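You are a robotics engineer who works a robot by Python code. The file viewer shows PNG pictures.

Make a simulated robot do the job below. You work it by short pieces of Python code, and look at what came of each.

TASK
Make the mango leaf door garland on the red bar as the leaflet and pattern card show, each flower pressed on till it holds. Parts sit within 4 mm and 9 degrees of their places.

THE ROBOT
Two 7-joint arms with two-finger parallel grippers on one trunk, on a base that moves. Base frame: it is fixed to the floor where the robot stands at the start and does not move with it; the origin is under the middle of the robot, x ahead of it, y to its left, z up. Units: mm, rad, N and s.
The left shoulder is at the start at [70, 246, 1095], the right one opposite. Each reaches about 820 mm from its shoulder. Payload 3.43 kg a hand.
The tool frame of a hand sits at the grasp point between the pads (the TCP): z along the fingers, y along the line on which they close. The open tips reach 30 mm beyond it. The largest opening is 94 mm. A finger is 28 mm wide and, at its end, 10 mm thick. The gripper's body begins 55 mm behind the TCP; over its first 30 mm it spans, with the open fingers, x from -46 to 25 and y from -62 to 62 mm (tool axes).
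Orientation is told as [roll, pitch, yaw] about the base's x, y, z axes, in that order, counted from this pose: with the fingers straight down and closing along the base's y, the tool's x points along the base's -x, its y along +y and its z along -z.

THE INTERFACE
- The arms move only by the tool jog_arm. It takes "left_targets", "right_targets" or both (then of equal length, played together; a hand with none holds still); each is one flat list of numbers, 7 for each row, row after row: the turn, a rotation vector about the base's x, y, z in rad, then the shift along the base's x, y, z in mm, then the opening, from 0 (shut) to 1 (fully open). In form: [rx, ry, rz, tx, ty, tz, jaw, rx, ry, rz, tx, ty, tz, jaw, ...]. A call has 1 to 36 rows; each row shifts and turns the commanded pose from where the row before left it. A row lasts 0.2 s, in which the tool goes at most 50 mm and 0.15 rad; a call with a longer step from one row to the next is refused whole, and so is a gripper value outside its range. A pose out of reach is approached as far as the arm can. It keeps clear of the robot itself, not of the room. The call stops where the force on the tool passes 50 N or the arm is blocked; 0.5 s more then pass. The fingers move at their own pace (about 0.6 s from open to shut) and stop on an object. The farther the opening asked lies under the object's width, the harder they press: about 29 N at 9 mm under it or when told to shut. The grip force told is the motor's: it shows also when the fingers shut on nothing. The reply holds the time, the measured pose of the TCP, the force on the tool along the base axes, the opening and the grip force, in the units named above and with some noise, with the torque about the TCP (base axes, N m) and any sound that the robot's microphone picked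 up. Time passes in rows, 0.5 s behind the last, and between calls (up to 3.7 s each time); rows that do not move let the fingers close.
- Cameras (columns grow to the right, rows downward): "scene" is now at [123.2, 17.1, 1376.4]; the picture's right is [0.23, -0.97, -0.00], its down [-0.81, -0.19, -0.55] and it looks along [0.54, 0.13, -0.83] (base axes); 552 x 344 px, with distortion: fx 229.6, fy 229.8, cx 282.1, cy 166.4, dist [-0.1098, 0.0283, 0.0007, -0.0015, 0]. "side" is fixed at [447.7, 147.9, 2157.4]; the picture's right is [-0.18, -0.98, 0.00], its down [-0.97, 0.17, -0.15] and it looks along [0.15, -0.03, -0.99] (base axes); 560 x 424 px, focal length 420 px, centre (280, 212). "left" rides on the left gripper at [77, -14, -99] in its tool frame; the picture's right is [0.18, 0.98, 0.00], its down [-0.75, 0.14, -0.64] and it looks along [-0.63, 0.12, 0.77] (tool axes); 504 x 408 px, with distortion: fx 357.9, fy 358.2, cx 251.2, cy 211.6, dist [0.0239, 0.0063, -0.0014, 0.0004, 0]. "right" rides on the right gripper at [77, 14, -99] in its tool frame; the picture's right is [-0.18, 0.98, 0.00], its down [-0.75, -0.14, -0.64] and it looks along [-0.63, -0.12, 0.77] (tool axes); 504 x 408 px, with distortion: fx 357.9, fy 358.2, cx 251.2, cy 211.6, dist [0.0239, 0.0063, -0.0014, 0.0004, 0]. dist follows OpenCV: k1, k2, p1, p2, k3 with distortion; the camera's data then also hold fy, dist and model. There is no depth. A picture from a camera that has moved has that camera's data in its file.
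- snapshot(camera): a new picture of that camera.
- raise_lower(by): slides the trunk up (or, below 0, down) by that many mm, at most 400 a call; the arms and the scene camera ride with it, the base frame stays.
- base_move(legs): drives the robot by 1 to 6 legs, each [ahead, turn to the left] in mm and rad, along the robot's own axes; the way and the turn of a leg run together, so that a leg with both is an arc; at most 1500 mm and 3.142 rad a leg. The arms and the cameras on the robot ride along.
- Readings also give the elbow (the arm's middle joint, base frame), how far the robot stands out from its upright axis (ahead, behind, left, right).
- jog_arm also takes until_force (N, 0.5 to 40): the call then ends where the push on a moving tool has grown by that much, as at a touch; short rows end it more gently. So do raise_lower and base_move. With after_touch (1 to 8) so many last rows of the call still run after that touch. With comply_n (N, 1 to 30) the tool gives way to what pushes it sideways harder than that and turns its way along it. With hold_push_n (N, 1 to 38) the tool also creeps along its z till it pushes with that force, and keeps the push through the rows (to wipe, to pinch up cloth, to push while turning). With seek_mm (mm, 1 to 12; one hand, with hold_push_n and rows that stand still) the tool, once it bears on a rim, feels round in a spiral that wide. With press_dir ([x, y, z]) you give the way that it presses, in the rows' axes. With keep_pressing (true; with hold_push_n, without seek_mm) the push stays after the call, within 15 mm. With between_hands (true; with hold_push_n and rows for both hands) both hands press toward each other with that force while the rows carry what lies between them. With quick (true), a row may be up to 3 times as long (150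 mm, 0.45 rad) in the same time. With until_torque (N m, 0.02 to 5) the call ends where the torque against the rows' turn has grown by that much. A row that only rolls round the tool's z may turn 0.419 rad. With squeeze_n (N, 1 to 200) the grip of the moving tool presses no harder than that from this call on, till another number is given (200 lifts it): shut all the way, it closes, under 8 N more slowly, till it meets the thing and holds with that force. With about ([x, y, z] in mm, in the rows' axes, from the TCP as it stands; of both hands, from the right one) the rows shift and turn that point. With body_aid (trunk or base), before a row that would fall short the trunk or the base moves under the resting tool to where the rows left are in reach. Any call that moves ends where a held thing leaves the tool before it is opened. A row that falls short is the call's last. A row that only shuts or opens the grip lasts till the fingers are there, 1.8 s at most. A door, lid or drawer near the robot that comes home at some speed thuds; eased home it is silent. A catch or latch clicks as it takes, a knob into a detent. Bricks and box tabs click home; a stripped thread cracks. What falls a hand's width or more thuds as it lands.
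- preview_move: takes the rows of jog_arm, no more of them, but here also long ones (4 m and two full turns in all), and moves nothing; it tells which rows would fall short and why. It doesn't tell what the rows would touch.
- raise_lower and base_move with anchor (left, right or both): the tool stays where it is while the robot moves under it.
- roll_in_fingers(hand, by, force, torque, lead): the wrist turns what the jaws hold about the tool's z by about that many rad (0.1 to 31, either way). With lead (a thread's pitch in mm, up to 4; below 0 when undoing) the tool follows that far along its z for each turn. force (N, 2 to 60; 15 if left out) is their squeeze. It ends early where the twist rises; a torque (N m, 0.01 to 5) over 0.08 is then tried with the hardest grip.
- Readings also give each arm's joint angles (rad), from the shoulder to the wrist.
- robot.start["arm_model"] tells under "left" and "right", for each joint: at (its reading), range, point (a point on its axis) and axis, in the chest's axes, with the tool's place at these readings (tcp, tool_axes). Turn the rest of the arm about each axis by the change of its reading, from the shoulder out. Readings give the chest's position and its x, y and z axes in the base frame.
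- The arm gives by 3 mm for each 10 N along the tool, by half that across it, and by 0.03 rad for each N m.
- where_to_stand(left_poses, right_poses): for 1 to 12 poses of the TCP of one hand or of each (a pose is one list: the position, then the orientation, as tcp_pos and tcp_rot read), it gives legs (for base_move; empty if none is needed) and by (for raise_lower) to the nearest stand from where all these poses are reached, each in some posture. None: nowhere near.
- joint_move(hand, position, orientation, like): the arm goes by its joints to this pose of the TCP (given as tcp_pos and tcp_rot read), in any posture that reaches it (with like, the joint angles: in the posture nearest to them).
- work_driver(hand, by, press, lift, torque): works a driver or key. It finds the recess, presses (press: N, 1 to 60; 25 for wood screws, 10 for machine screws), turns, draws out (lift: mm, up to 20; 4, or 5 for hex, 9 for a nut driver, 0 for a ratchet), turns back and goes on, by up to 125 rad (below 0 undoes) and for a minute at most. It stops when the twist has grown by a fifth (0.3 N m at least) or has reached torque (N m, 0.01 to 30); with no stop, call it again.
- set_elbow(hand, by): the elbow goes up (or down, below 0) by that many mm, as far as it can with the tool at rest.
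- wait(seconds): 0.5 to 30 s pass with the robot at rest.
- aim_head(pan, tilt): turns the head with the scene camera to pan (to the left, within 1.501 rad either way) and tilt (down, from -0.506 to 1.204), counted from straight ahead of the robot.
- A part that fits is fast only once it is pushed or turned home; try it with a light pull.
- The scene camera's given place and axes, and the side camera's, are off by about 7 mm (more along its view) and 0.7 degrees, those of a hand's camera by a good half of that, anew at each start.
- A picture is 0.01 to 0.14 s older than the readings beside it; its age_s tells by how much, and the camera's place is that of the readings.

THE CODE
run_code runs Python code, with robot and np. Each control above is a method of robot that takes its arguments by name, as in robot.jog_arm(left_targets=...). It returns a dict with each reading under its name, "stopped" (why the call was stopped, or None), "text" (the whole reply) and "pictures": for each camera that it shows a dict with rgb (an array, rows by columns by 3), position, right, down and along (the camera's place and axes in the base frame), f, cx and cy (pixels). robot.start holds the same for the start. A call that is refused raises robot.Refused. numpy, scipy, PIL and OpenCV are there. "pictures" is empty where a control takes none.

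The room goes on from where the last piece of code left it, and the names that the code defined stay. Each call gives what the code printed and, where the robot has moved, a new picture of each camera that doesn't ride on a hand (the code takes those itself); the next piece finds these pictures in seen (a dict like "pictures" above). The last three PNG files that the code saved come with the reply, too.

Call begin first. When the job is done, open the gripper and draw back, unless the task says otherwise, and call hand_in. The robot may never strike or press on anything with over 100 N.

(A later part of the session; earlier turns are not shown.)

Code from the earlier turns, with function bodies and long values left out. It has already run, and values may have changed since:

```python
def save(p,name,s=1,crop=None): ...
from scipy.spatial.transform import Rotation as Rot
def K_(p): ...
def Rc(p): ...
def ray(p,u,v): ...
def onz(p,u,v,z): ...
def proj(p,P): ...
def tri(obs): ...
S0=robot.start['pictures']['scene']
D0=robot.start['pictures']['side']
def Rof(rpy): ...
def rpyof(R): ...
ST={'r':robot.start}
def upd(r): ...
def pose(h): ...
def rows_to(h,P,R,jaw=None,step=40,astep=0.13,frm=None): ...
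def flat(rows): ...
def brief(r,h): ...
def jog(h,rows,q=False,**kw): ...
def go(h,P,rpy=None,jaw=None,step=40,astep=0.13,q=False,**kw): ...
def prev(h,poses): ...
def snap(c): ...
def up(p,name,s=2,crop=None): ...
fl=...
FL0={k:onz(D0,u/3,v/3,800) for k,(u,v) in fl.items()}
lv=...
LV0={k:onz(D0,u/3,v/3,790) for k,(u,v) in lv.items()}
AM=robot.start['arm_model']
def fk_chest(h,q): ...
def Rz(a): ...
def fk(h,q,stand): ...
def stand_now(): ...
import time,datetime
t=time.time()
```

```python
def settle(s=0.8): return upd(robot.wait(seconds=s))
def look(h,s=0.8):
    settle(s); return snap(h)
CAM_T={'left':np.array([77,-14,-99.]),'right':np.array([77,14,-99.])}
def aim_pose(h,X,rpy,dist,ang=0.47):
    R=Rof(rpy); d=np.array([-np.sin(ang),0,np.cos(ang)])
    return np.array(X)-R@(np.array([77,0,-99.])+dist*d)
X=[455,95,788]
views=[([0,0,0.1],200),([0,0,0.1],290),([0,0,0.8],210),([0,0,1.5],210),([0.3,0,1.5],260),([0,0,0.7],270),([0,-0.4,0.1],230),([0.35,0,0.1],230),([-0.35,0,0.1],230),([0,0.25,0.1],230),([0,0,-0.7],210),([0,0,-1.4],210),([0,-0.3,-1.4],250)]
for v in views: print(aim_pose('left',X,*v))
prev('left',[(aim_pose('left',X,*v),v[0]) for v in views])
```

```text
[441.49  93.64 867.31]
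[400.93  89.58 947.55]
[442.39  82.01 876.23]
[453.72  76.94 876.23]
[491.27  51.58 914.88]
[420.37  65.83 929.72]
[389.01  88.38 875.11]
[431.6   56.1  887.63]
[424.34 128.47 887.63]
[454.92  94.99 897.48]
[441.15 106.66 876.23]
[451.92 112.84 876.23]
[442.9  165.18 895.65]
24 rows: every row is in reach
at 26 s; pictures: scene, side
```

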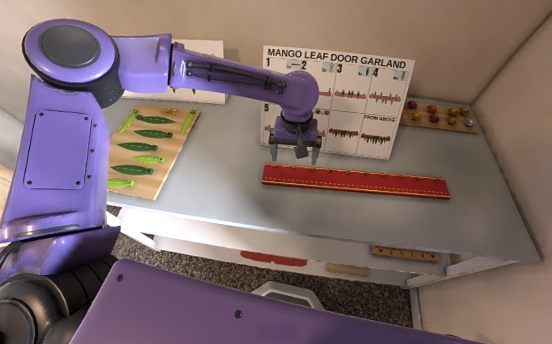

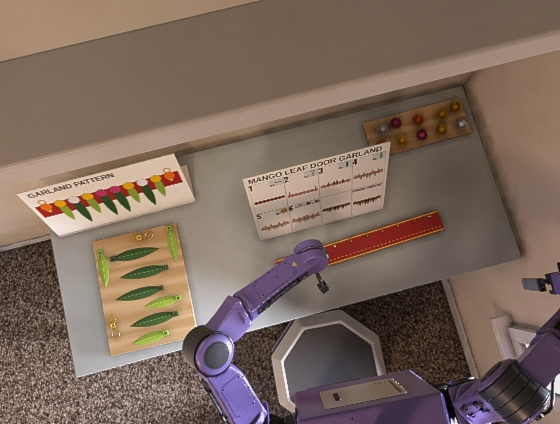

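```python
CL=[]
for v in views:
    r=go('left',aim_pose('left',X,*v),v[0],step=30,astep=0.11,q=True)
    if r['stopped']: break
    CL.append(look('left',1.0))
r=go('left',[450,95,900],[0,0,0.1])
def sheet(ps,name,cols=4,s=0.8):
    ims=[p['rgb'][::-1,::-1][110:] if isinstance(p,dict) else p for p in ps]
    while len(ims)%cols: ims.append(np.zeros_like(ims[0]))
    save(np.vstack([np.hstack(ims[i:i+cols]) for i in range(0,len(ims),cols)]),name,s)
sheet(CL,'c.png')
for p in CL:
    P,R=p['tcp'];print(R.T@(p['position']-P),np.round(Rc(p)@R,4).ravel().tolist())
```

```text
left t 63.1 pos [450.2  92.7 899.9] rot [0.001, 0.001, 0.102] F [0.1, 0.1, -0.2] w 94.2 gf 0.1 stop None
[  77.85  -13.11 -100.72] [0.1841, 0.9829, -0.0001, -0.753, 0.141, -0.6427, -0.6317, 0.1184, 0.7661]
[ 75.84 -14.35 -98.46] [0.1848, 0.9828, 0.0012, -0.7531, 0.1424, -0.6423, -0.6314, 0.1178, 0.7665]
[ 74.78 -13.57 -99.  ] [0.182, 0.9833, -0.0008, -0.7553, 0.1393, -0.6404, -0.6295, 0.1172, 0.7681]
[  76.23  -13.35 -100.81] [0.1827, 0.9832, -0.0004, -0.7518, 0.1395, -0.6444, -0.6335, 0.118, 0.7647]
[ 76.84 -13.56 -99.48] [0.185, 0.9827, 0.0034, -0.753, 0.144, -0.6421, -0.6315, 0.1162, 0.7666]
[  76.48  -13.48 -101.75] [0.1848, 0.9828, 0.0024, -0.7542, 0.1434, -0.6408, -0.6301, 0.1166, 0.7677]
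[ 78.14 -15.26 -98.09] [0.1826, 0.9832, -0.0004, -0.7549, 0.1399, -0.6407, -0.6299, 0.1173, 0.7678]
[ 76.36 -12.86 -97.67] [0.1851, 0.9827, 0.0011, -0.7536, 0.1426, -0.6417, -0.6308, 0.118, 0.7669]
[  77.49  -14.12 -100.54] [0.1841, 0.9829, 0.0004, -0.7544, 0.1416, -0.641, -0.63, 0.1177, 0.7676]
[ 78.48 -12.14 -99.73] [0.1822, 0.9833, 0.0012, -0.7532, 0.1403, -0.6427, -0.6321, 0.1162, 0.7661]
[  77.42  -14.65 -100.46] [0.1852, 0.9827, -0.0015, -0.7534, 0.1411, -0.6423, -0.6309, 0.1201, 0.7665]
[  77.66  -15.38 -100.65] [0.1845, 0.9828, 0.0009, -0.7532, 0.142, -0.6423, -0.6314, 0.1178, 0.7665]
[ 77.48 -13.94 -99.42] [0.1852, 0.9827, -0.0022, -0.755, 0.1409, -0.6404, -0.6291, 0.1202, 0.768]
at 63 s; pictures: scene, side, c.png
```

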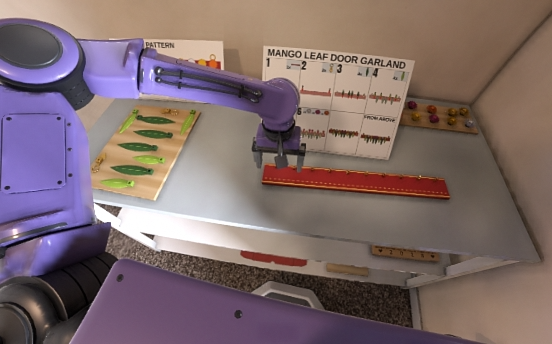

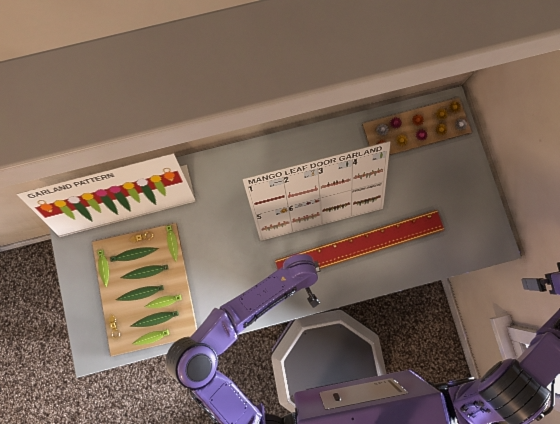

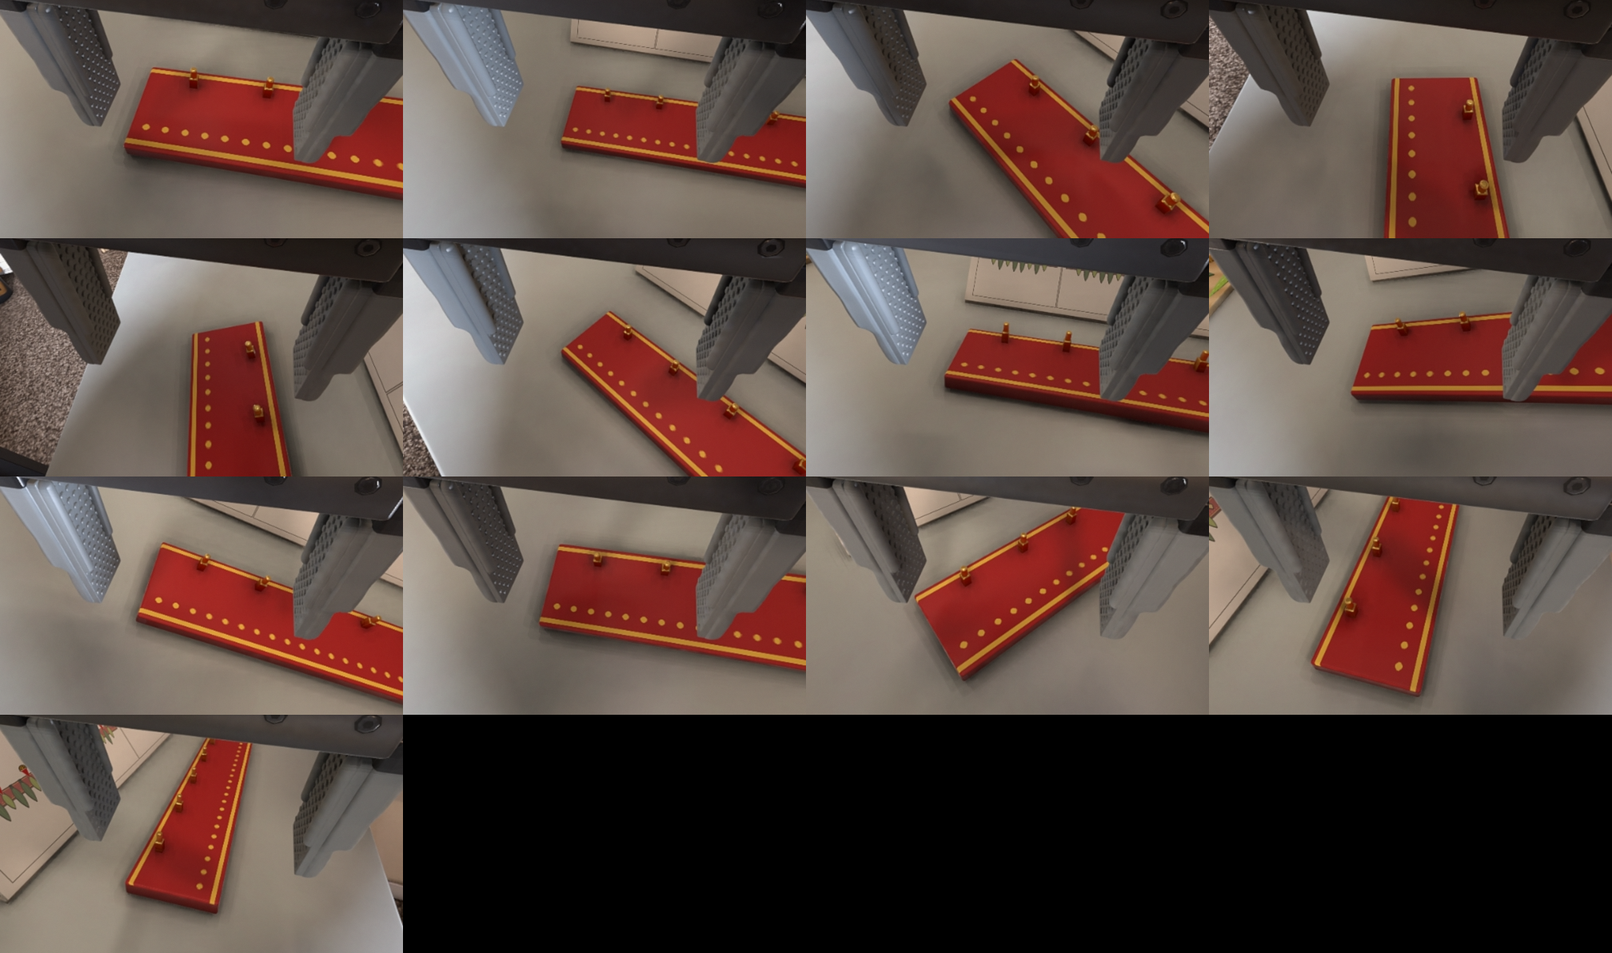

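```python
from scipy import ndimage as ndi
from scipy.optimize import least_squares
def dots(p):
    a=p['rgb'].astype(float);R,G,B=a[...,0],a[...,1],a[...,2]
    red=(R>1.9*G)&(R>1.9*B)&(R>40)
    yel=(G>0.5*R)&(B<0.62*G)&(R>G)&(R>60)
    lab,n=ndi.label(yel);out=[]
    for i,sl in enumerate(ndi.find_objects(lab)):
        m=lab[sl]==i+1;A=m.sum()
        if A<8 or A>260: continue
        h,w=m.shape
        if max(h,w)>2.2*min(h,w) or A<0.55*h*w: continue
        y0,y1,x0,x1=sl[0].start-5,sl[0].stop+5,sl[1].start-5,sl[1].stop+5
        if y0<0 or x0<0 or y1>a.shape[0] or x1>a.shape[1]: continue
        M=lab[y0:y1,x0:x1]==i+1;d2=ndi.binary_dilation(M,iterations=2);ring=ndi.binary_dilation(M,iterations=4)&~ndi.binary_dilation(M,iterations=2)
        if red[y0:y1,x0:x1][ring].mean()<0.9: continue
        g=G[y0:y1,x0:x1];bg=np.median(g[ring]);fg=np.percentile(g[M],70);w=np.clip((g-bg)/(fg-bg),0,1)*d2
        yy,xx=np.mgrid[y0:y1,x0:x1];out.append(((w*xx).sum()/w.sum(),(w*yy).sum()/w.sum(),w.sum()))
    return np.array(out).reshape(-1,3)
for p in CL:
    d=dots(p);p['dots']=d
    W=np.array([onz(p,u,v,788) for u,v,_ in d]);W=W[np.argsort(-W[:,1])]
    print(len(d),np.round(W[:6,:2],1).tolist())
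```

```text
10 [[448.5, 136.9], [450.2, 123.2], [451.9, 109.2], [453.6, 95.5], [455.3, 81.9], [456.9, 67.9]]
13 [[449.0, 135.8], [450.7, 122.5], [452.3, 108.7], [454.1, 95.4], [455.7, 81.9], [457.4, 68.2]]
9 [[448.0, 137.0], [449.7, 123.5], [451.4, 109.7], [453.0, 96.2], [454.7, 82.6], [456.3, 68.8]]
8 [[448.2, 135.0], [449.7, 121.3], [451.4, 107.5], [453.0, 93.8], [454.6, 80.2], [456.3, 66.3]]
9 [[446.0, 135.7], [447.6, 122.1], [449.2, 108.2], [450.8, 94.7], [452.3, 81.1], [454.0, 67.3]]
13 [[447.9, 136.2], [449.5, 122.7], [451.2, 108.8], [452.9, 95.3], [454.5, 81.7], [456.3, 67.9]]
11 [[449.9, 134.6], [451.6, 121.2], [453.3, 107.4], [454.8, 93.9], [456.4, 80.5], [458.2, 66.7]]
10 [[447.0, 138.9], [448.7, 125.5], [450.3, 111.7], [452.1, 98.2], [453.7, 84.7], [455.4, 70.9]]
16 [[447.7, 134.7], [449.4, 121.1], [451.0, 107.1], [452.6, 93.5], [454.3, 79.9], [455.9, 66.0]]
12 [[445.9, 137.3], [447.5, 123.7], [449.2, 109.8], [450.7, 96.2], [452.4, 82.6], [454.0, 68.8]]
10 [[449.8, 137.0], [451.5, 123.4], [453.1, 109.5], [454.8, 95.8], [456.4, 82.2], [458.0, 68.3]]
12 [[449.3, 135.3], [451.0, 121.6], [452.6, 107.6], [454.2, 94.0], [455.8, 80.3], [457.4, 66.3]]
13 [[451.2, 135.6], [452.7, 122.0], [454.3, 108.2], [455.9, 94.7], [457.5, 81.3], [459.2, 67.6]]
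at 63 s; pictures: none, as the robot has not moved
```

```python
def nominal(ps):
    ts=[p['tcp'][1].T@(p['position']-p['tcp'][0]) for p in ps];Rs=Rot.from_matrix([p['tcp'][1].T@Rc(p).T for p in ps]).mean().as_matrix()
    return np.mean(ts,0),Rs
NOM={'left':nominal(CL)};print(NOM)
def campose(p,h,src,x):
    t0,Rn=NOM[h]
    if src=='tcp': P,R=p['tcp']
    else:
        R=Rc(p).T@Rn.T;P=p['position']-R@t0
        if src=='avg':
            P=(P+p['tcp'][0])/2;R=Rot.from_matrix([R,p['tcp'][1]]).mean().as_matrix()
    C=R@Rot.from_rotvec(x[3:6]).as_matrix()@Rn
    q=dict(p);q['position']=P+R@(t0+x[:3]);q['right'],q['down'],q['along']=C.T;return q
def assign(ps,d0,u,pitch,z):
    for p in ps:
        W=np.array([onz(p,a,b,z) for a,b,_ in p['dots']]);k=((W[:,:2]-d0)@u)/pitch;off=np.abs((W[:,:2]-d0)@np.array([-u[1],u[0]]))
        ok=(np.abs(k-np.round(k))<0.35)&(off<6);p['obs']=[(int(round(kk)),d[0],d[1]) for kk,d,o in zip(k,p['dots'],ok) if o]
u0=np.array([0.119,-0.993]);assign(CL,np.array([448.3,136.2]),u0,13.8,788)
def calib(ps,h,src,kmax=12):
    ks=sorted({k for p in ps for k,_,_ in p['obs'] if k<=kmax})
    def res(x,per=False):
        pts={k:np.array([x[6]+x[10+i]*np.sin(x[9]),x[7]-x[10+i]*np.cos(x[9]),x[8]]) for i,k in enumerate(ks)};out=[]
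        for p in ps:
            q=campose(p,h,src,x);o=[a for a in p['obs'] if a[0] in pts]
            e=(proj(q,[pts[a[0]] for a in o])-np.array(o)[:,1:]);out.append(e/np.sqrt(len(o)))
        if per: return [np.round(e.sum(0)/np.sqrt(len(e)),2).tolist() for e in out]
        return np.concatenate([e.ravel() for e in out]+[x[:3]/6,x[3:6]/0.012,[x[10]-13.8*ks[0]]])
    x0=np.r_[np.zeros(6),448.3,136.2,788,0.12,[13.8*k for k in ks]]
    s=least_squares(res,x0,x_scale='jac');print(src,'cost',s.cost,'dt',s.x[:3],'dr',np.round(s.x[3:6],4).tolist(),'bar',s.x[6:9],round(s.x[9],4));print(s.x[10:]);print(res(s.x,True));return s.x
for src in('tcp','cam','avg'): x=calib(CL,'left',src)
```

```text
{'left': (array([ 77.  , -13.83, -99.75]), array([[ 0.18, -0.75, -0.63],
       [ 0.98,  0.14,  0.12],
       [ 0.  , -0.64,  0.77]]))}
tcp cost 13.970101932795435 dt [-3.    0.38 -2.38] dr [0.003, 0.0011, 0.0105] bar [449.94 133.97 794.37] 0.1095
[  0.    13.38  27.04  40.42  53.78  67.46  80.86  94.35 107.4  121.44 135.2  148.67 162.08]
[[1.26, -0.68], [-0.3, 0.11], [-1.53, -0.61], [1.16, 2.38], [-0.02, -1.23], [-0.52, 0.47], [0.09, -2.02], [0.29, 1.74], [-1.13, 0.24], [0.33, -0.24], [-0.94, 0.12], [0.51, -0.69], [0.74, 0.49]]
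cam cost 19.902615103279683 dt [-1.89 -0.41 -1.71] dr [-0.0, -0.0031, 0.003] bar [449.17 134.84 794.1 ] 0.1143
[  0.    13.4   27.08  40.46  53.83  67.51  80.89  94.37 107.6  121.78 135.55 148.59 161.65]
[[0.59, -0.65], [0.5, -1.3], [-0.72, -2.0], [0.48, 0.93], [0.01, -0.2], [0.24, -0.72], [2.53, 1.77], [-1.26, 1.75], [-0.11, 0.83], [-1.48, 1.08], [-0.66, -0.82], [1.55, -1.48], [-1.72, 0.89]]
avg cost 10.348013652879345 dt [-2.96  0.06 -0.95] dr [0.0015, -0.0012, 0.0067] bar [449.59 134.19 794.23] 0.112
[ -0.    13.32  26.91  40.22  53.51  67.12  80.44  93.85 106.92 120.94 134.64 147.83 161.01]
[[0.9, -0.66], [0.1, -0.61], [-1.12, -1.31], [0.83, 1.67], [-0.02, -0.73], [-0.11, -0.09], [1.3, -0.12], [-0.47, 1.75], [-0.64, 0.5], [-0.57, 0.42], [-0.81, -0.35], [1.05, -1.07], [-0.5, 0.68]]
at 63 s; pictures: none, as the robot has not moved
```

```python
XC={'left':x[:6].copy()}
HP=[]
for pan,tilt in[(-1.5,0.9),(-0.7,0.9),(1.5,0.9),(-1.5,0.2),(1.5,0.2),(0,1.2)]:
    r=upd(robot.aim_head(pan=pan,tilt=tilt));settle(0.5);HP.append(snap('scene'))
sheet([p['rgb'] for p in HP[:2]+HP[3:4]+HP[5:6]],'a.png',2,1.5)
sheet([p['rgb'] for p in (HP[2],HP[4])],'b.png',2,1.5)
```

```text
at 80 s; pictures: scene, side, a.png, b.png
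```

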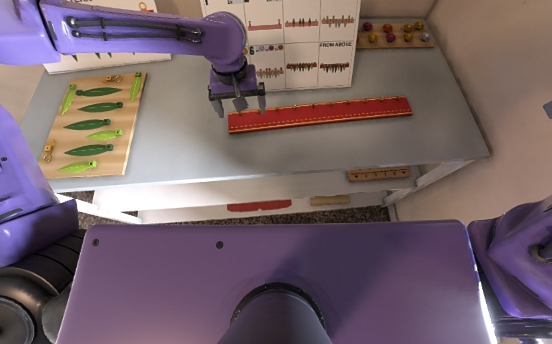

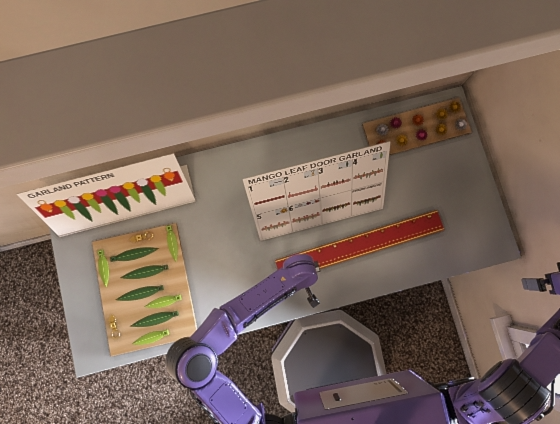

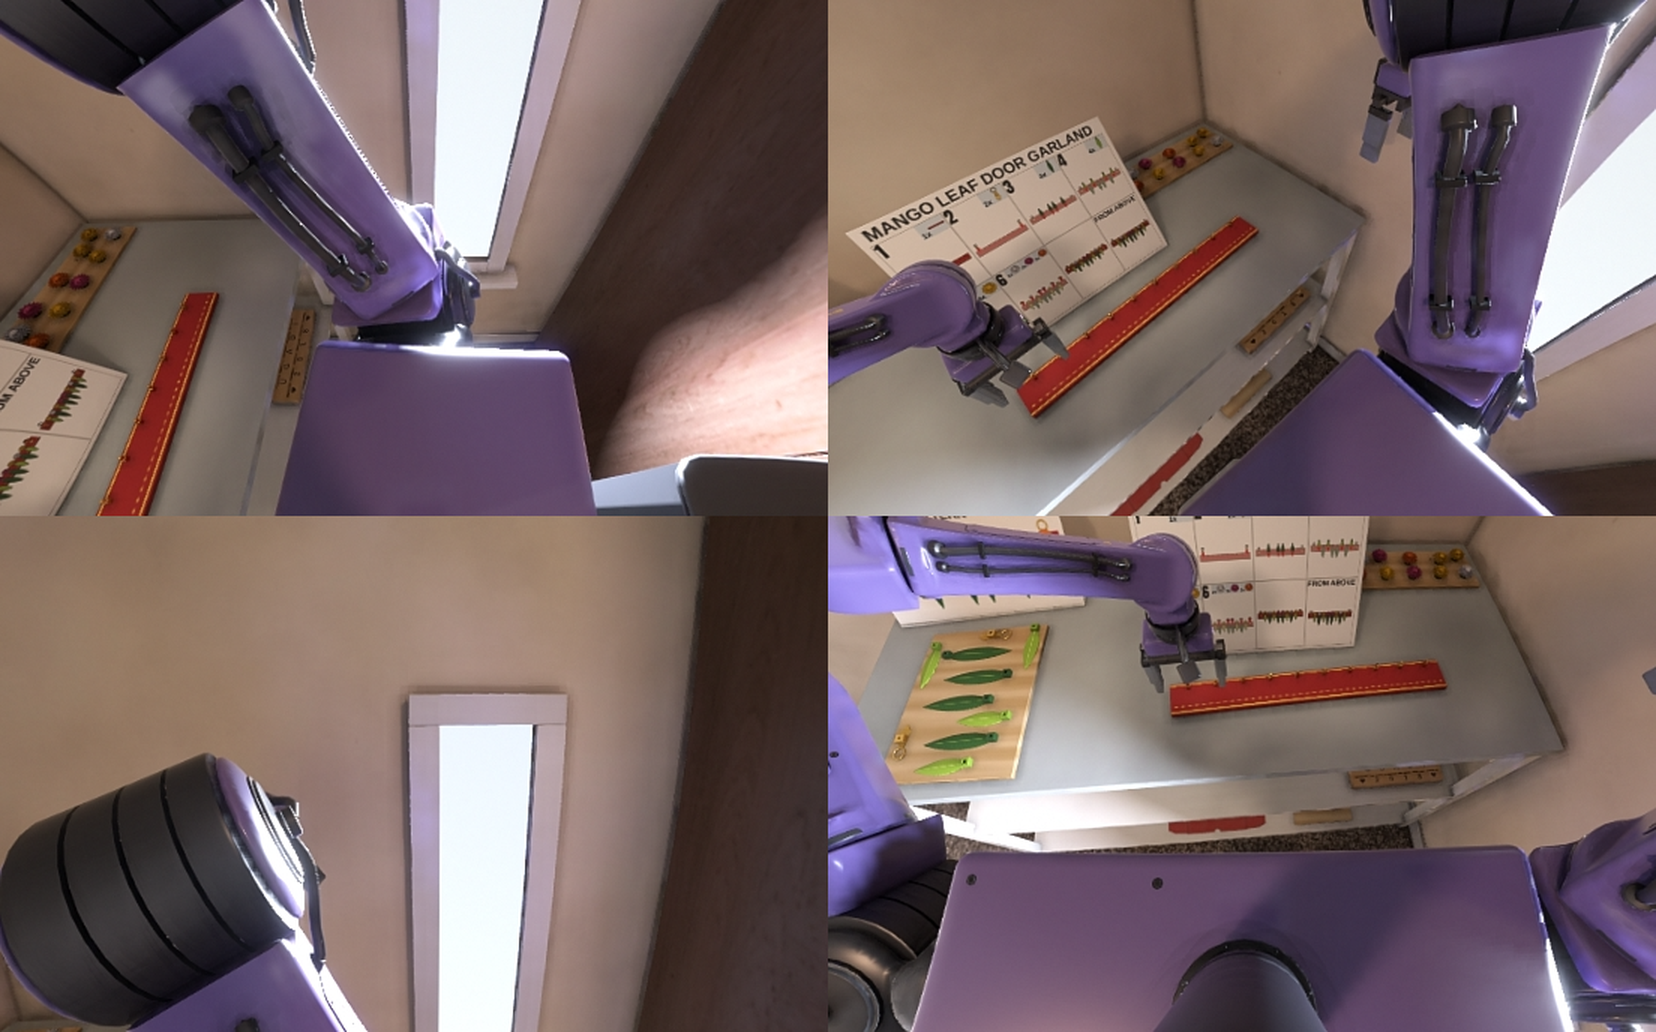

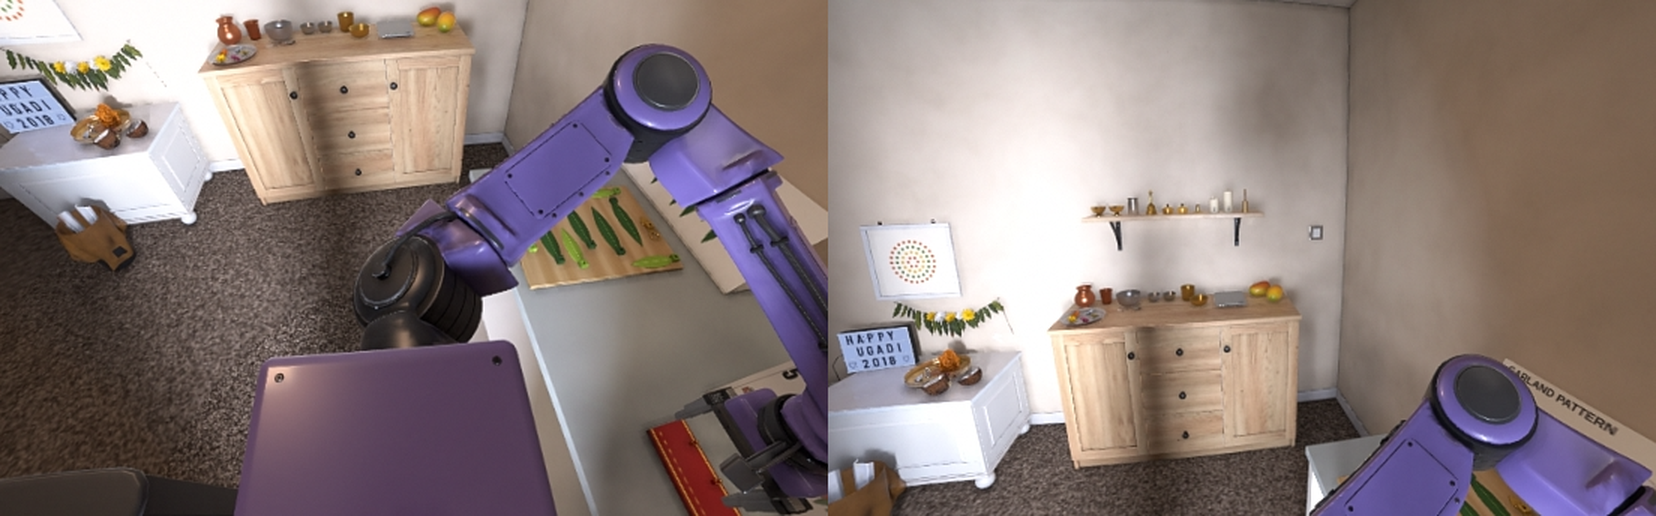

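```python
p=HP[0];print(p['position'])
save(HP[0],'a.png',3)
for n,uv,z in[('panel corner floor',(540/1.5,337/1.5),90),('skirting',(480/1.5,340/1.5),90)]: print(n,onz(p,*uv,z))
print('panel edge',tri([(HP[0],700/1.5,5/1.5),(HP[3],700/1.5,(620-516)/1.5)]))
for uv in[(700,5),(620,180),(560,300)]:
    o,r=ray(p,uv[0]/1.5,uv[1]/1.5);print(o+r*(-690-o[1])/r[1])
for uv in[(517,270),(517,287),(490,288)]:
    o,r=ray(p,uv[0]/1.5,uv[1]/1.5);print('sill',o+r*(-640-o[1])/r[1])
print('sill side',[onz(D0,u/3,v/3,800) for u,v in[(1472,956),(1520,945),(1500,1075)]])
print('skirt side',[onz(D0,u/3,v/3,0) for u,v in[(1326,843),(1412,1122)]])
print('base', [onz(D0,u/3,v/3,z) for z in(150,250) for u,v in[(885,957),(1025,927),(1125,993),(1158,1120),(815,1068),(843,1205)]])
print('cabinet',[onz(HP[2],u/1.5,v/1.5,0) for u,v in[(263,203),(458,181),(120,270)]])
q=HP[5]
print('leg foot right',onz(q,(1420-828)/1.5,(845-516)/1.5,0),onz(S0,1215/3,865/3,0),'left',onz(S0,475/3,750/3,0))
save(HP[5],'b.png',3)
```

```text
[  56.   -80.5 1383.2]
panel corner floor [-376.72 -688.12   90.  ]
skirting [-130.98 -661.31   90.  ]
panel edge (array([ 149.76,   49.13, 1415.33]), [11.6, 11.6])
[-321.65 -690.   1247.7 ]
[-340.96 -690.    903.62]
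[-365.73 -690.    382.26]
sill [-163.99 -640.    610.48]
sill [-182.48 -640.    524.98]
sill [-104.28 -640.    511.37]
sill side [array([ 205.14, -482.72,  800.  ]), array([ 207.19, -535.22,  800.  ]), array([  83.65, -481.  ,  800.  ])]
skirt side [array([ 286.21, -658.23,    0.  ]), array([-177.19, -691.07,    0.  ])]
base [array([247.8 , 112.63, 150.  ]), array([ 254.17, -110.31,  150.  ]), array([ 129.29, -242.7 ,  150.  ]), array([ -62.88, -252.75,  150.  ]), array([103.89, 248.2 , 150.  ]), array([-98.95, 240.95, 150.  ]), array([257.76, 114.39, 250.  ]), array([263.81, -97.45, 250.  ]), array([ 145.15, -223.24,  250.  ]), array([ -37.45, -232.79,  250.  ]), array([121.02, 243.21, 250.  ]), array([-71.71, 236.32, 250.  ])]
cabinet [array([-782.57, 1597.4 ,    0.  ]), array([ 387.91, 1698.75,    0.  ]), array([-1466.28,  1157.81,     0.  ])]
leg foot right [ 296.   -678.17    0.  ] [ 375.68 -627.68    0.  ] left [255.75 810.21   0.  ]
at 80 s; pictures: a.png, b.png
```

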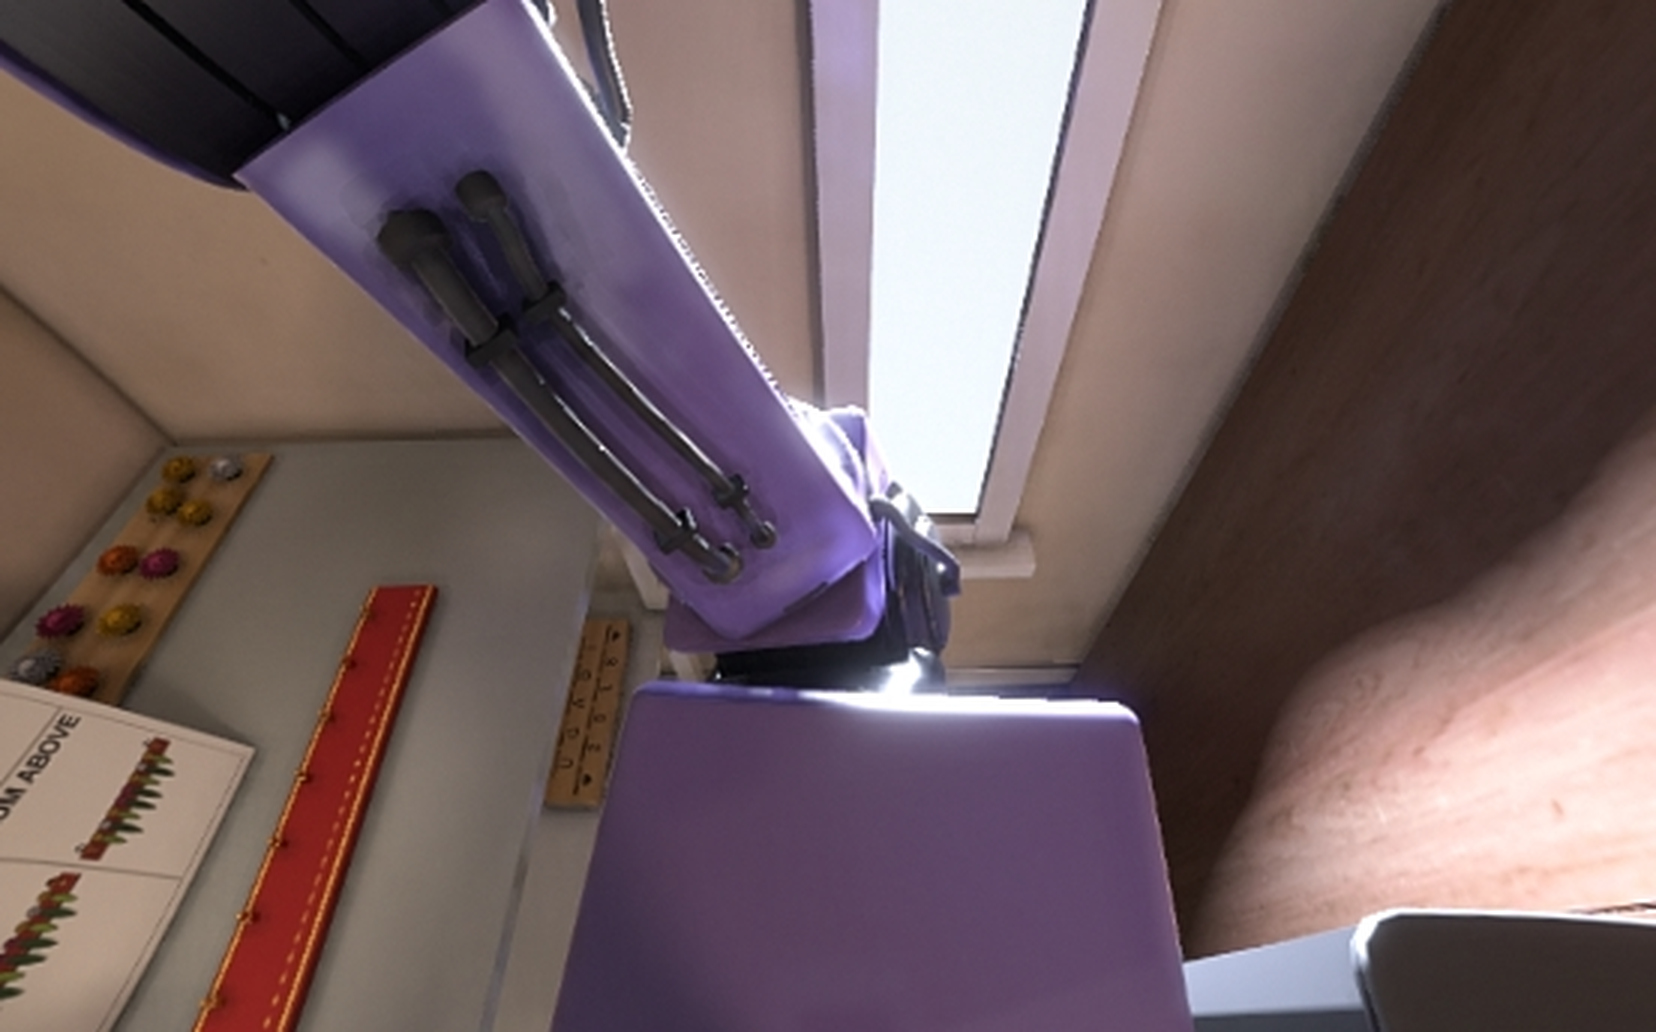

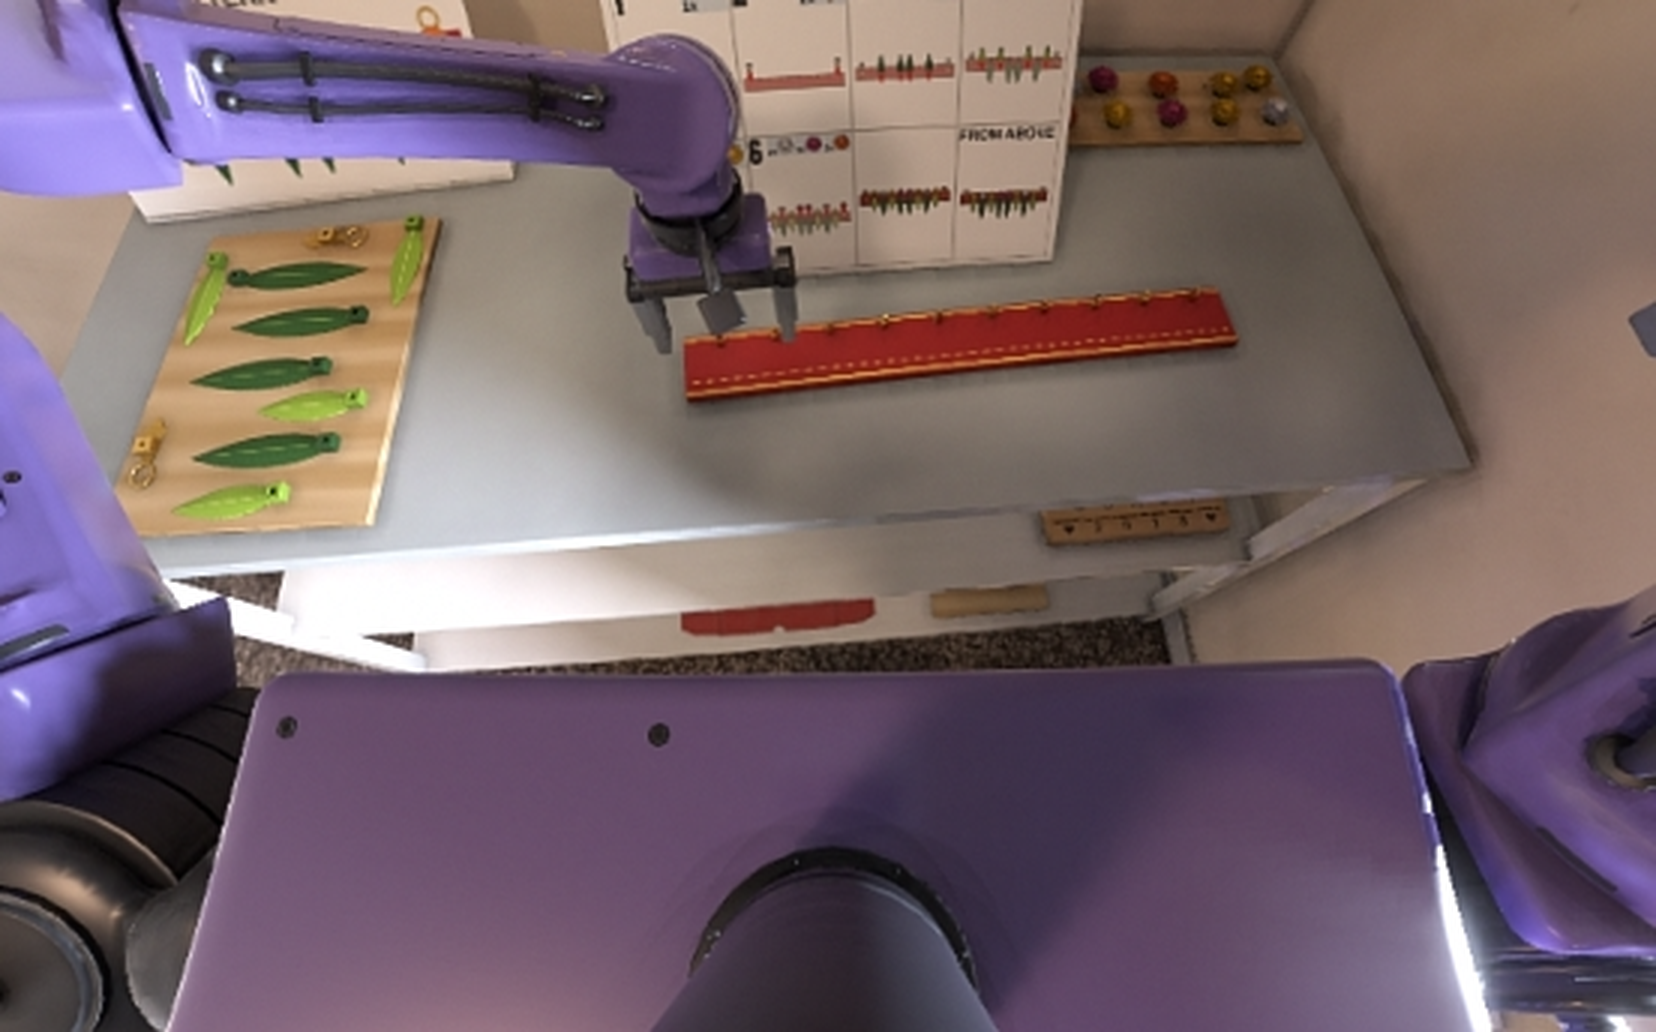

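```python
p=HP[0]
for uv in[(1445,0),(1300,275),(1100,640)]:
    o,r=ray(p,uv[0]/3,uv[1]/3);print(o+r*(-716-o[1])/r[1])
def ik(h,P,R,stand,q0,w=0.02,qref=None):
    lo,hi=np.array(AM[h]['range']).T;qref=np.array(q0 if qref is None else qref)
    def res(q):
        p,Rr,_,_=fk(h,q,stand);return np.r_[(p-P)/10,Rot.from_matrix(Rr@R.T).as_rotvec()*30,w*(q-qref)]
    s=least_squares(res,np.clip(q0,lo+.021,hi-.021),bounds=(lo+.02,hi-.02));return s.x,np.linalg.norm(s.fun[:3])*10,np.linalg.norm(s.fun[3:6])/30
st=stand_now()
q=ST['r']['right_joint angles']
for P in([310,-400,1090],[300,-280,1070],[290,-200,1050]):
    q,e,a=ik('right',np.array(P),Rof([0,0,0]),st,q);print(q,e,a,fk('right',q,st)[2][3])
prev('right',[([300,-280,1070],[0,0,0])]);prev('left',[([350,330,960],[0,0,0.1])])
for q in([-0.9,0,0,2.0,0,0,0],[-0.8,0,0,1.7,0,0,0],[-0.7,0,0,1.3,0,0,0],[-0.6,0,0,1.0,0,0,0]):
    P,R,pts,_=fk('right',q,(0,0,0,1095));print(P,rpyof(R),pts[3],pts[5])
```

```text
[-368.15 -716.   1250.29]
[-373.2  -716.    999.98]
[-392.93 -716.    187.3 ]
[ 2.95 -0.38 -0.86  2.11  0.86 -1.5  -0.57] 22.087355315962533 0.045462009662750755 [ 142.85 -158.41 1363.33]
[ 2.95 -0.38 -0.53  2.14  0.91 -1.48 -0.32] 83.2566593656653 0.17045128576597987 [ 148.28 -151.64 1359.49]
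[ 2.95 -0.38 -0.18  2.14  0.89 -1.36 -0.05] 109.9822643316929 0.21886496151761078 [ 151.14 -142.71 1355.28]
3 rows: right hand would fall short: row 1, 2, 3 (row 1: the arm would meet the robot's body; short by 10.0 mm and 0.0 rad; another posture of the arm reaches the last pose; with body_aid the robot looks for a place from which the rows are in reach)
3 rows: every row is in reach
[-329.7  -246.22 1440.48] [-3.14  0.24  3.14] [-175.23 -246.22  938.32] [-284.24 -246.23 1256.  ]
[-496.18 -246.21 1317.  ] [-3.14  0.64 -3.14] [-158.35 -246.22  914.63] [-382.47 -246.23 1164.78]
[-628.58 -246.19 1083.89] [-3.14  1.14 -3.14] [-139.19 -246.22  892.75] [-455.81 -246.22 1004.82]
[-643.13 -246.19  858.37] [-3.14  1.54 -3.14] [-117.95 -246.22  872.88] [-453.21 -246.21  852.82]
at 80 s; pictures: scene, side
```

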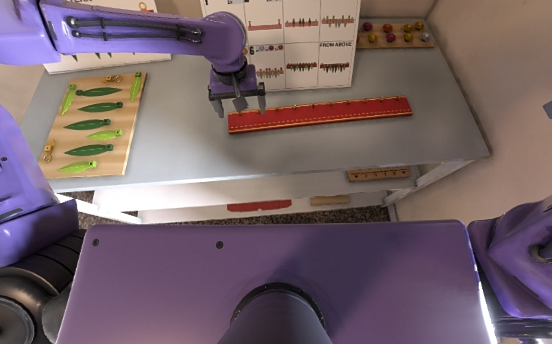

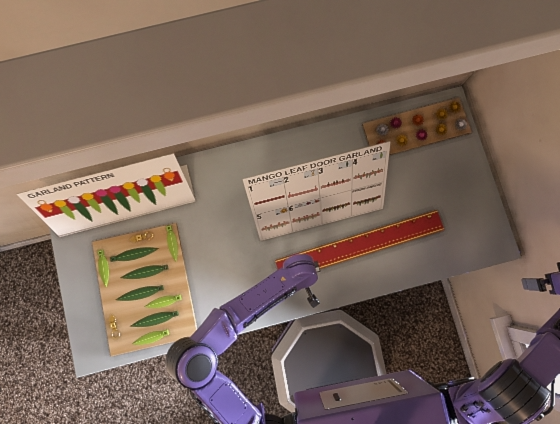

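```python
prev('right',[([450,-400,1100],[0,0,0]),([470,-230,1100],[0,0,0])])
r=go('left',[400,300,960],[0,0,0.1])
r=go('right',[450,-400,1100],[0,0,0]);r=go('right',[470,-230,1100],[0,0,0]);print(r['text'])
r=upd(robot.aim_head(pan=0,tilt=0.9))
```

```text
4 rows: every row is in reach
left t 82.1 pos [399.7 299.7 959.9] rot [-0.007, -0.002, 0.098] F [-0.4, -0.4, -0.3] w 94.2 gf 0.1 stop None
right t 83.7 pos [ 451.6 -398.7 1097. ] rot [-0.001, 0.002, 0.001] F [0.1, 0.7, -0.3] w 93.8 gf 0.0 stop None
right t 85.3 pos [ 470.  -230.7 1102.9] rot [-0.001, -0.002, 0.001] F [-0.2, -0.5, 0.7] w 93.8 gf 0.0 stop None
time: 85.3
left_tcp_pos: [399.6, 299.3, 960.0]
left_tcp_rot: [-0.001, 0.0, 0.099]
left_force: [-0.2, -0.1, 0.3]
left_moment: [-0.01, -0.02, 0.0]
left_grip_width: 94.2
left_grip_force: 0.0
left_joint angles: [2.545, 1.285, 0.707, 2.199, -0.756, -1.817, 1.463]
left_elbow: [144.5, 519.3, 1161.5]
right_tcp_pos: [470.0, -230.7, 1102.9]
right_tcp_rot: [-0.001, -0.002, 0.001]
right_force: [-0.2, -0.5, 0.7]
right_moment: [0.02, 0.02, 0.01]
right_grip_width: 93.8
right_grip_force: 0.0
right_joint angles: [2.96, -0.326, -0.194, 1.752, 0.81, -1.525, 0.197]
right_elbow: [147.9, -157.2, 1359.4]
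right joints allow a turn about the tool's z of: [0.0, -3.142]
trunk travel left (down, up): [-675.0, 165.0]
robot x, y, heading: [-0.3, 0.0, -0.0]
stands out: [517.0, 272.0, 593.0, 316.0]
chest position: [-0.1, 0.4, 1094.7]
chest axes: [[1.0, 0.0, 0.0], [0.0, 1.0, 0.0004], [0.0, -0.0004, 1.0]]
head pan, tilt: [0.002, 1.201]
at 87 s; pictures: scene, side
```

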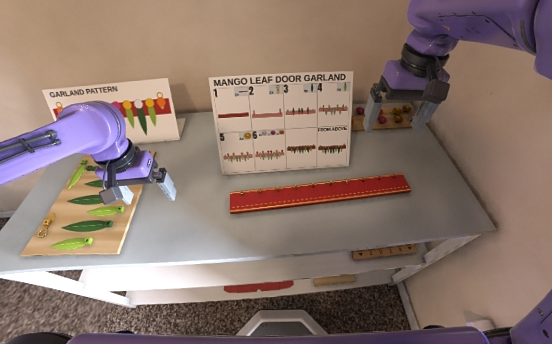

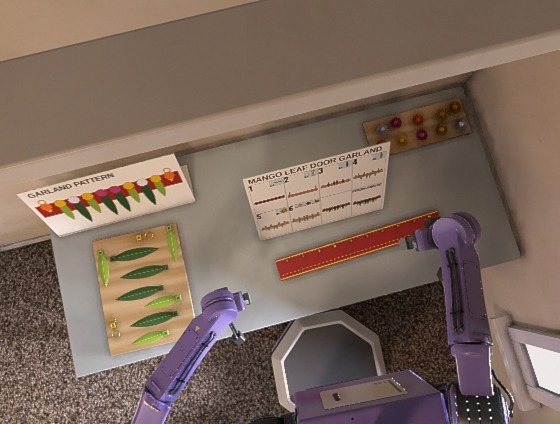

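```python
def base(legs,**kw):
    r=upd(robot.base_move(legs=legs,**kw));print('base',r['robot x, y, heading'],'stop',r['stopped'],'out',r['stands out'],'t',r['time']);return r
r=base([[0,-0.8]]);print(r['text'])
r=upd(robot.aim_head(pan=-1.5,tilt=0.7));settle();p=snap('scene');HP.append(p);save(p,'a.png',3)
```

```text
base [-2.9, -2.6, -0.798] stop None out [517.0, 272.0, 594.0, 315.0] t 89.5
time: 89.5
left_tcp_pos: [492.9, -75.7, 960.0]
left_tcp_rot: [-0.001, 0.002, -0.695]
left_force: [0.7, -0.1, -0.1]
left_moment: [0.05, 0.0, -0.02]
left_grip_width: 94.2
left_grip_force: 0.1
left_joint angles: [2.545, 1.279, 0.705, 2.197, -0.754, -1.815, 1.463]
left_elbow: [471.8, 258.2, 1167.8]
right_tcp_pos: [166.1, -496.0, 1103.8]
right_tcp_rot: [0.0, 0.001, -0.793]
right_force: [-0.2, -0.2, 0.2]
right_moment: [-0.01, -0.01, 0.01]
right_grip_width: 93.8
right_grip_force: 0.1
right_joint angles: [2.96, -0.323, -0.194, 1.751, 0.81, -1.527, 0.197]
right_elbow: [-9.8, -217.9, 1359.8]
trunk travel left (down, up): [-675.0, 165.0]
robot x, y, heading: [-2.9, -2.6, -0.798]
stands out: [517.0, 272.0, 594.0, 315.0]
chest position: [0.5, 0.8, 1094.7]
chest axes: [[0.7012, -0.713, -0.0001], [0.713, 0.7012, -0.0003], [0.0002, 0.0001, 1.0]]
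head pan, tilt: [0.002, 0.899]
at 92 s; pictures: scene, side, a.png
```

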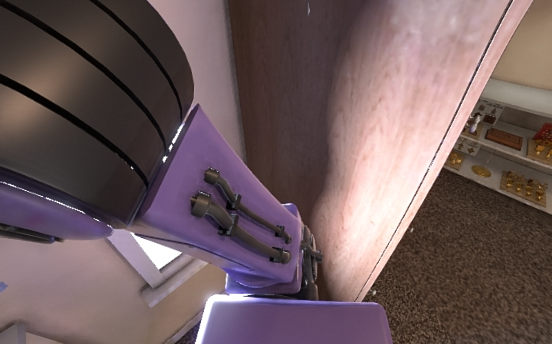

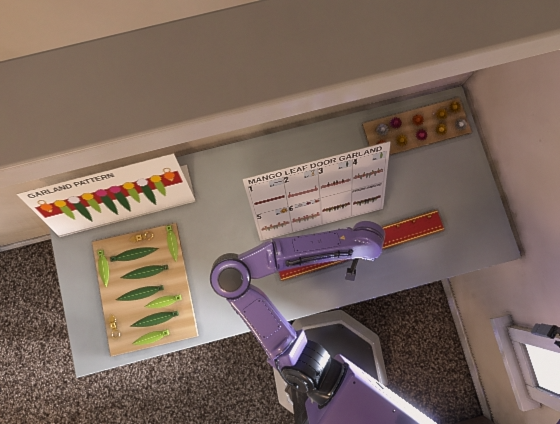

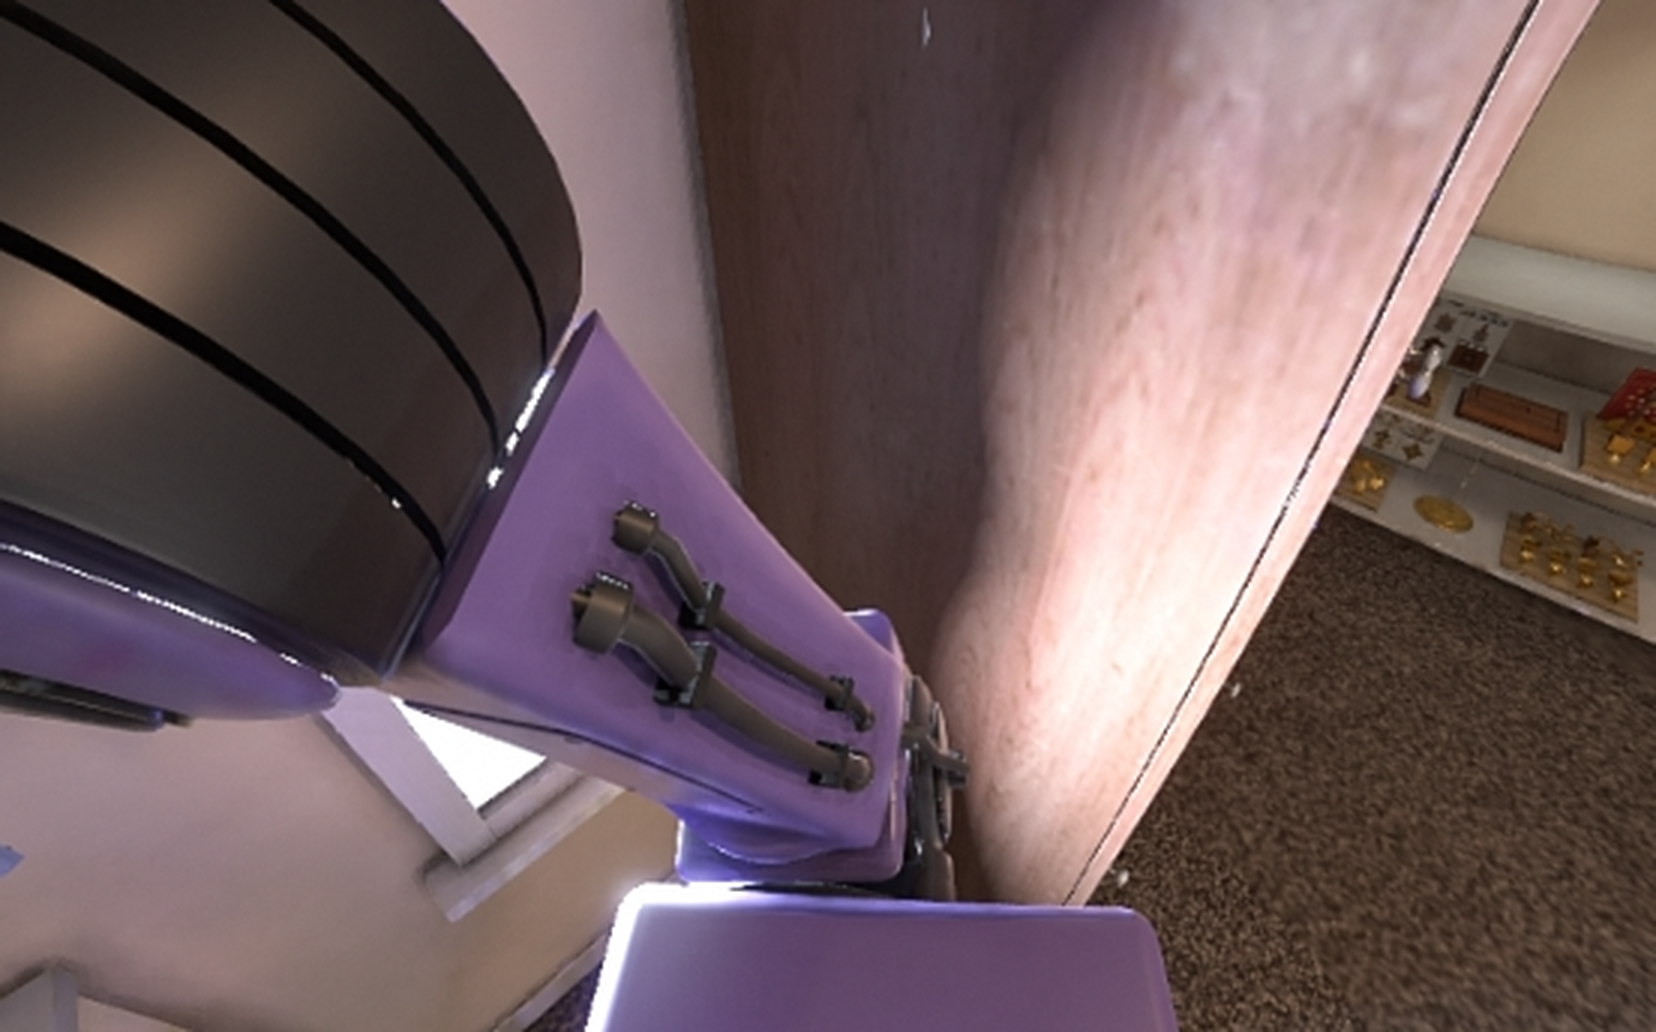

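```python
for uv in[(1590,5),(1400,380),(1095,890)]:
    o,r=ray(p,uv[0]/3,uv[1]/3);print(o+r*(-415-o[0])/r[0])
print('wall edge',[tri([(HP[0],1300/3,275/3),(p,u/3,v/3)]) for u,v in[(688,20),(705,200),(725,350),(740,480)]])
def heading(): 
    a=np.array(ST['r']['chest axes']);return np.arctan2(a[0][1],a[0][0])
def stand_now():
    c=ST['r']['chest position'];return (c[0],c[1],heading(),c[2])
TH=0.081
r=base([[0,(-np.pi/2+TH)-heading()]]);print(stand_now())
r=base([[-450,0]]);print(stand_now())
r=upd(robot.aim_head(pan=0,tilt=0.9))
```

```text
[-415.   -139.79 1393.69]
[-415.   -133.01 1241.22]
[-415.   -129.13  599.79]
wall edge [(array([  45.12,  -43.62, 1401.06]), [30.1, 30.1]), (array([  59.81,  -20.  , 1421.81]), [32.7, 32.7]), (array([-488.41, -893.2 ,  909.63]), [14.1, 14.1]), (array([-117.07, -301.82, 1237.31]), [20.2, 20.2])]
base [-1.2, -2.0, -1.49] stop None out [518.0, 272.0, 594.0, 314.0] t 94.8
(1.1, -1.2, np.float64(-1.4886018362544815), 1094.1)
base [-36.6, 452.5, -1.493] stop None out [520.0, 272.0, 593.0, 315.0] t 97.6
(-37.4, 450.4, np.float64(-1.4904121279228122), 1095.1)
at 100 s; pictures: scene, side
```

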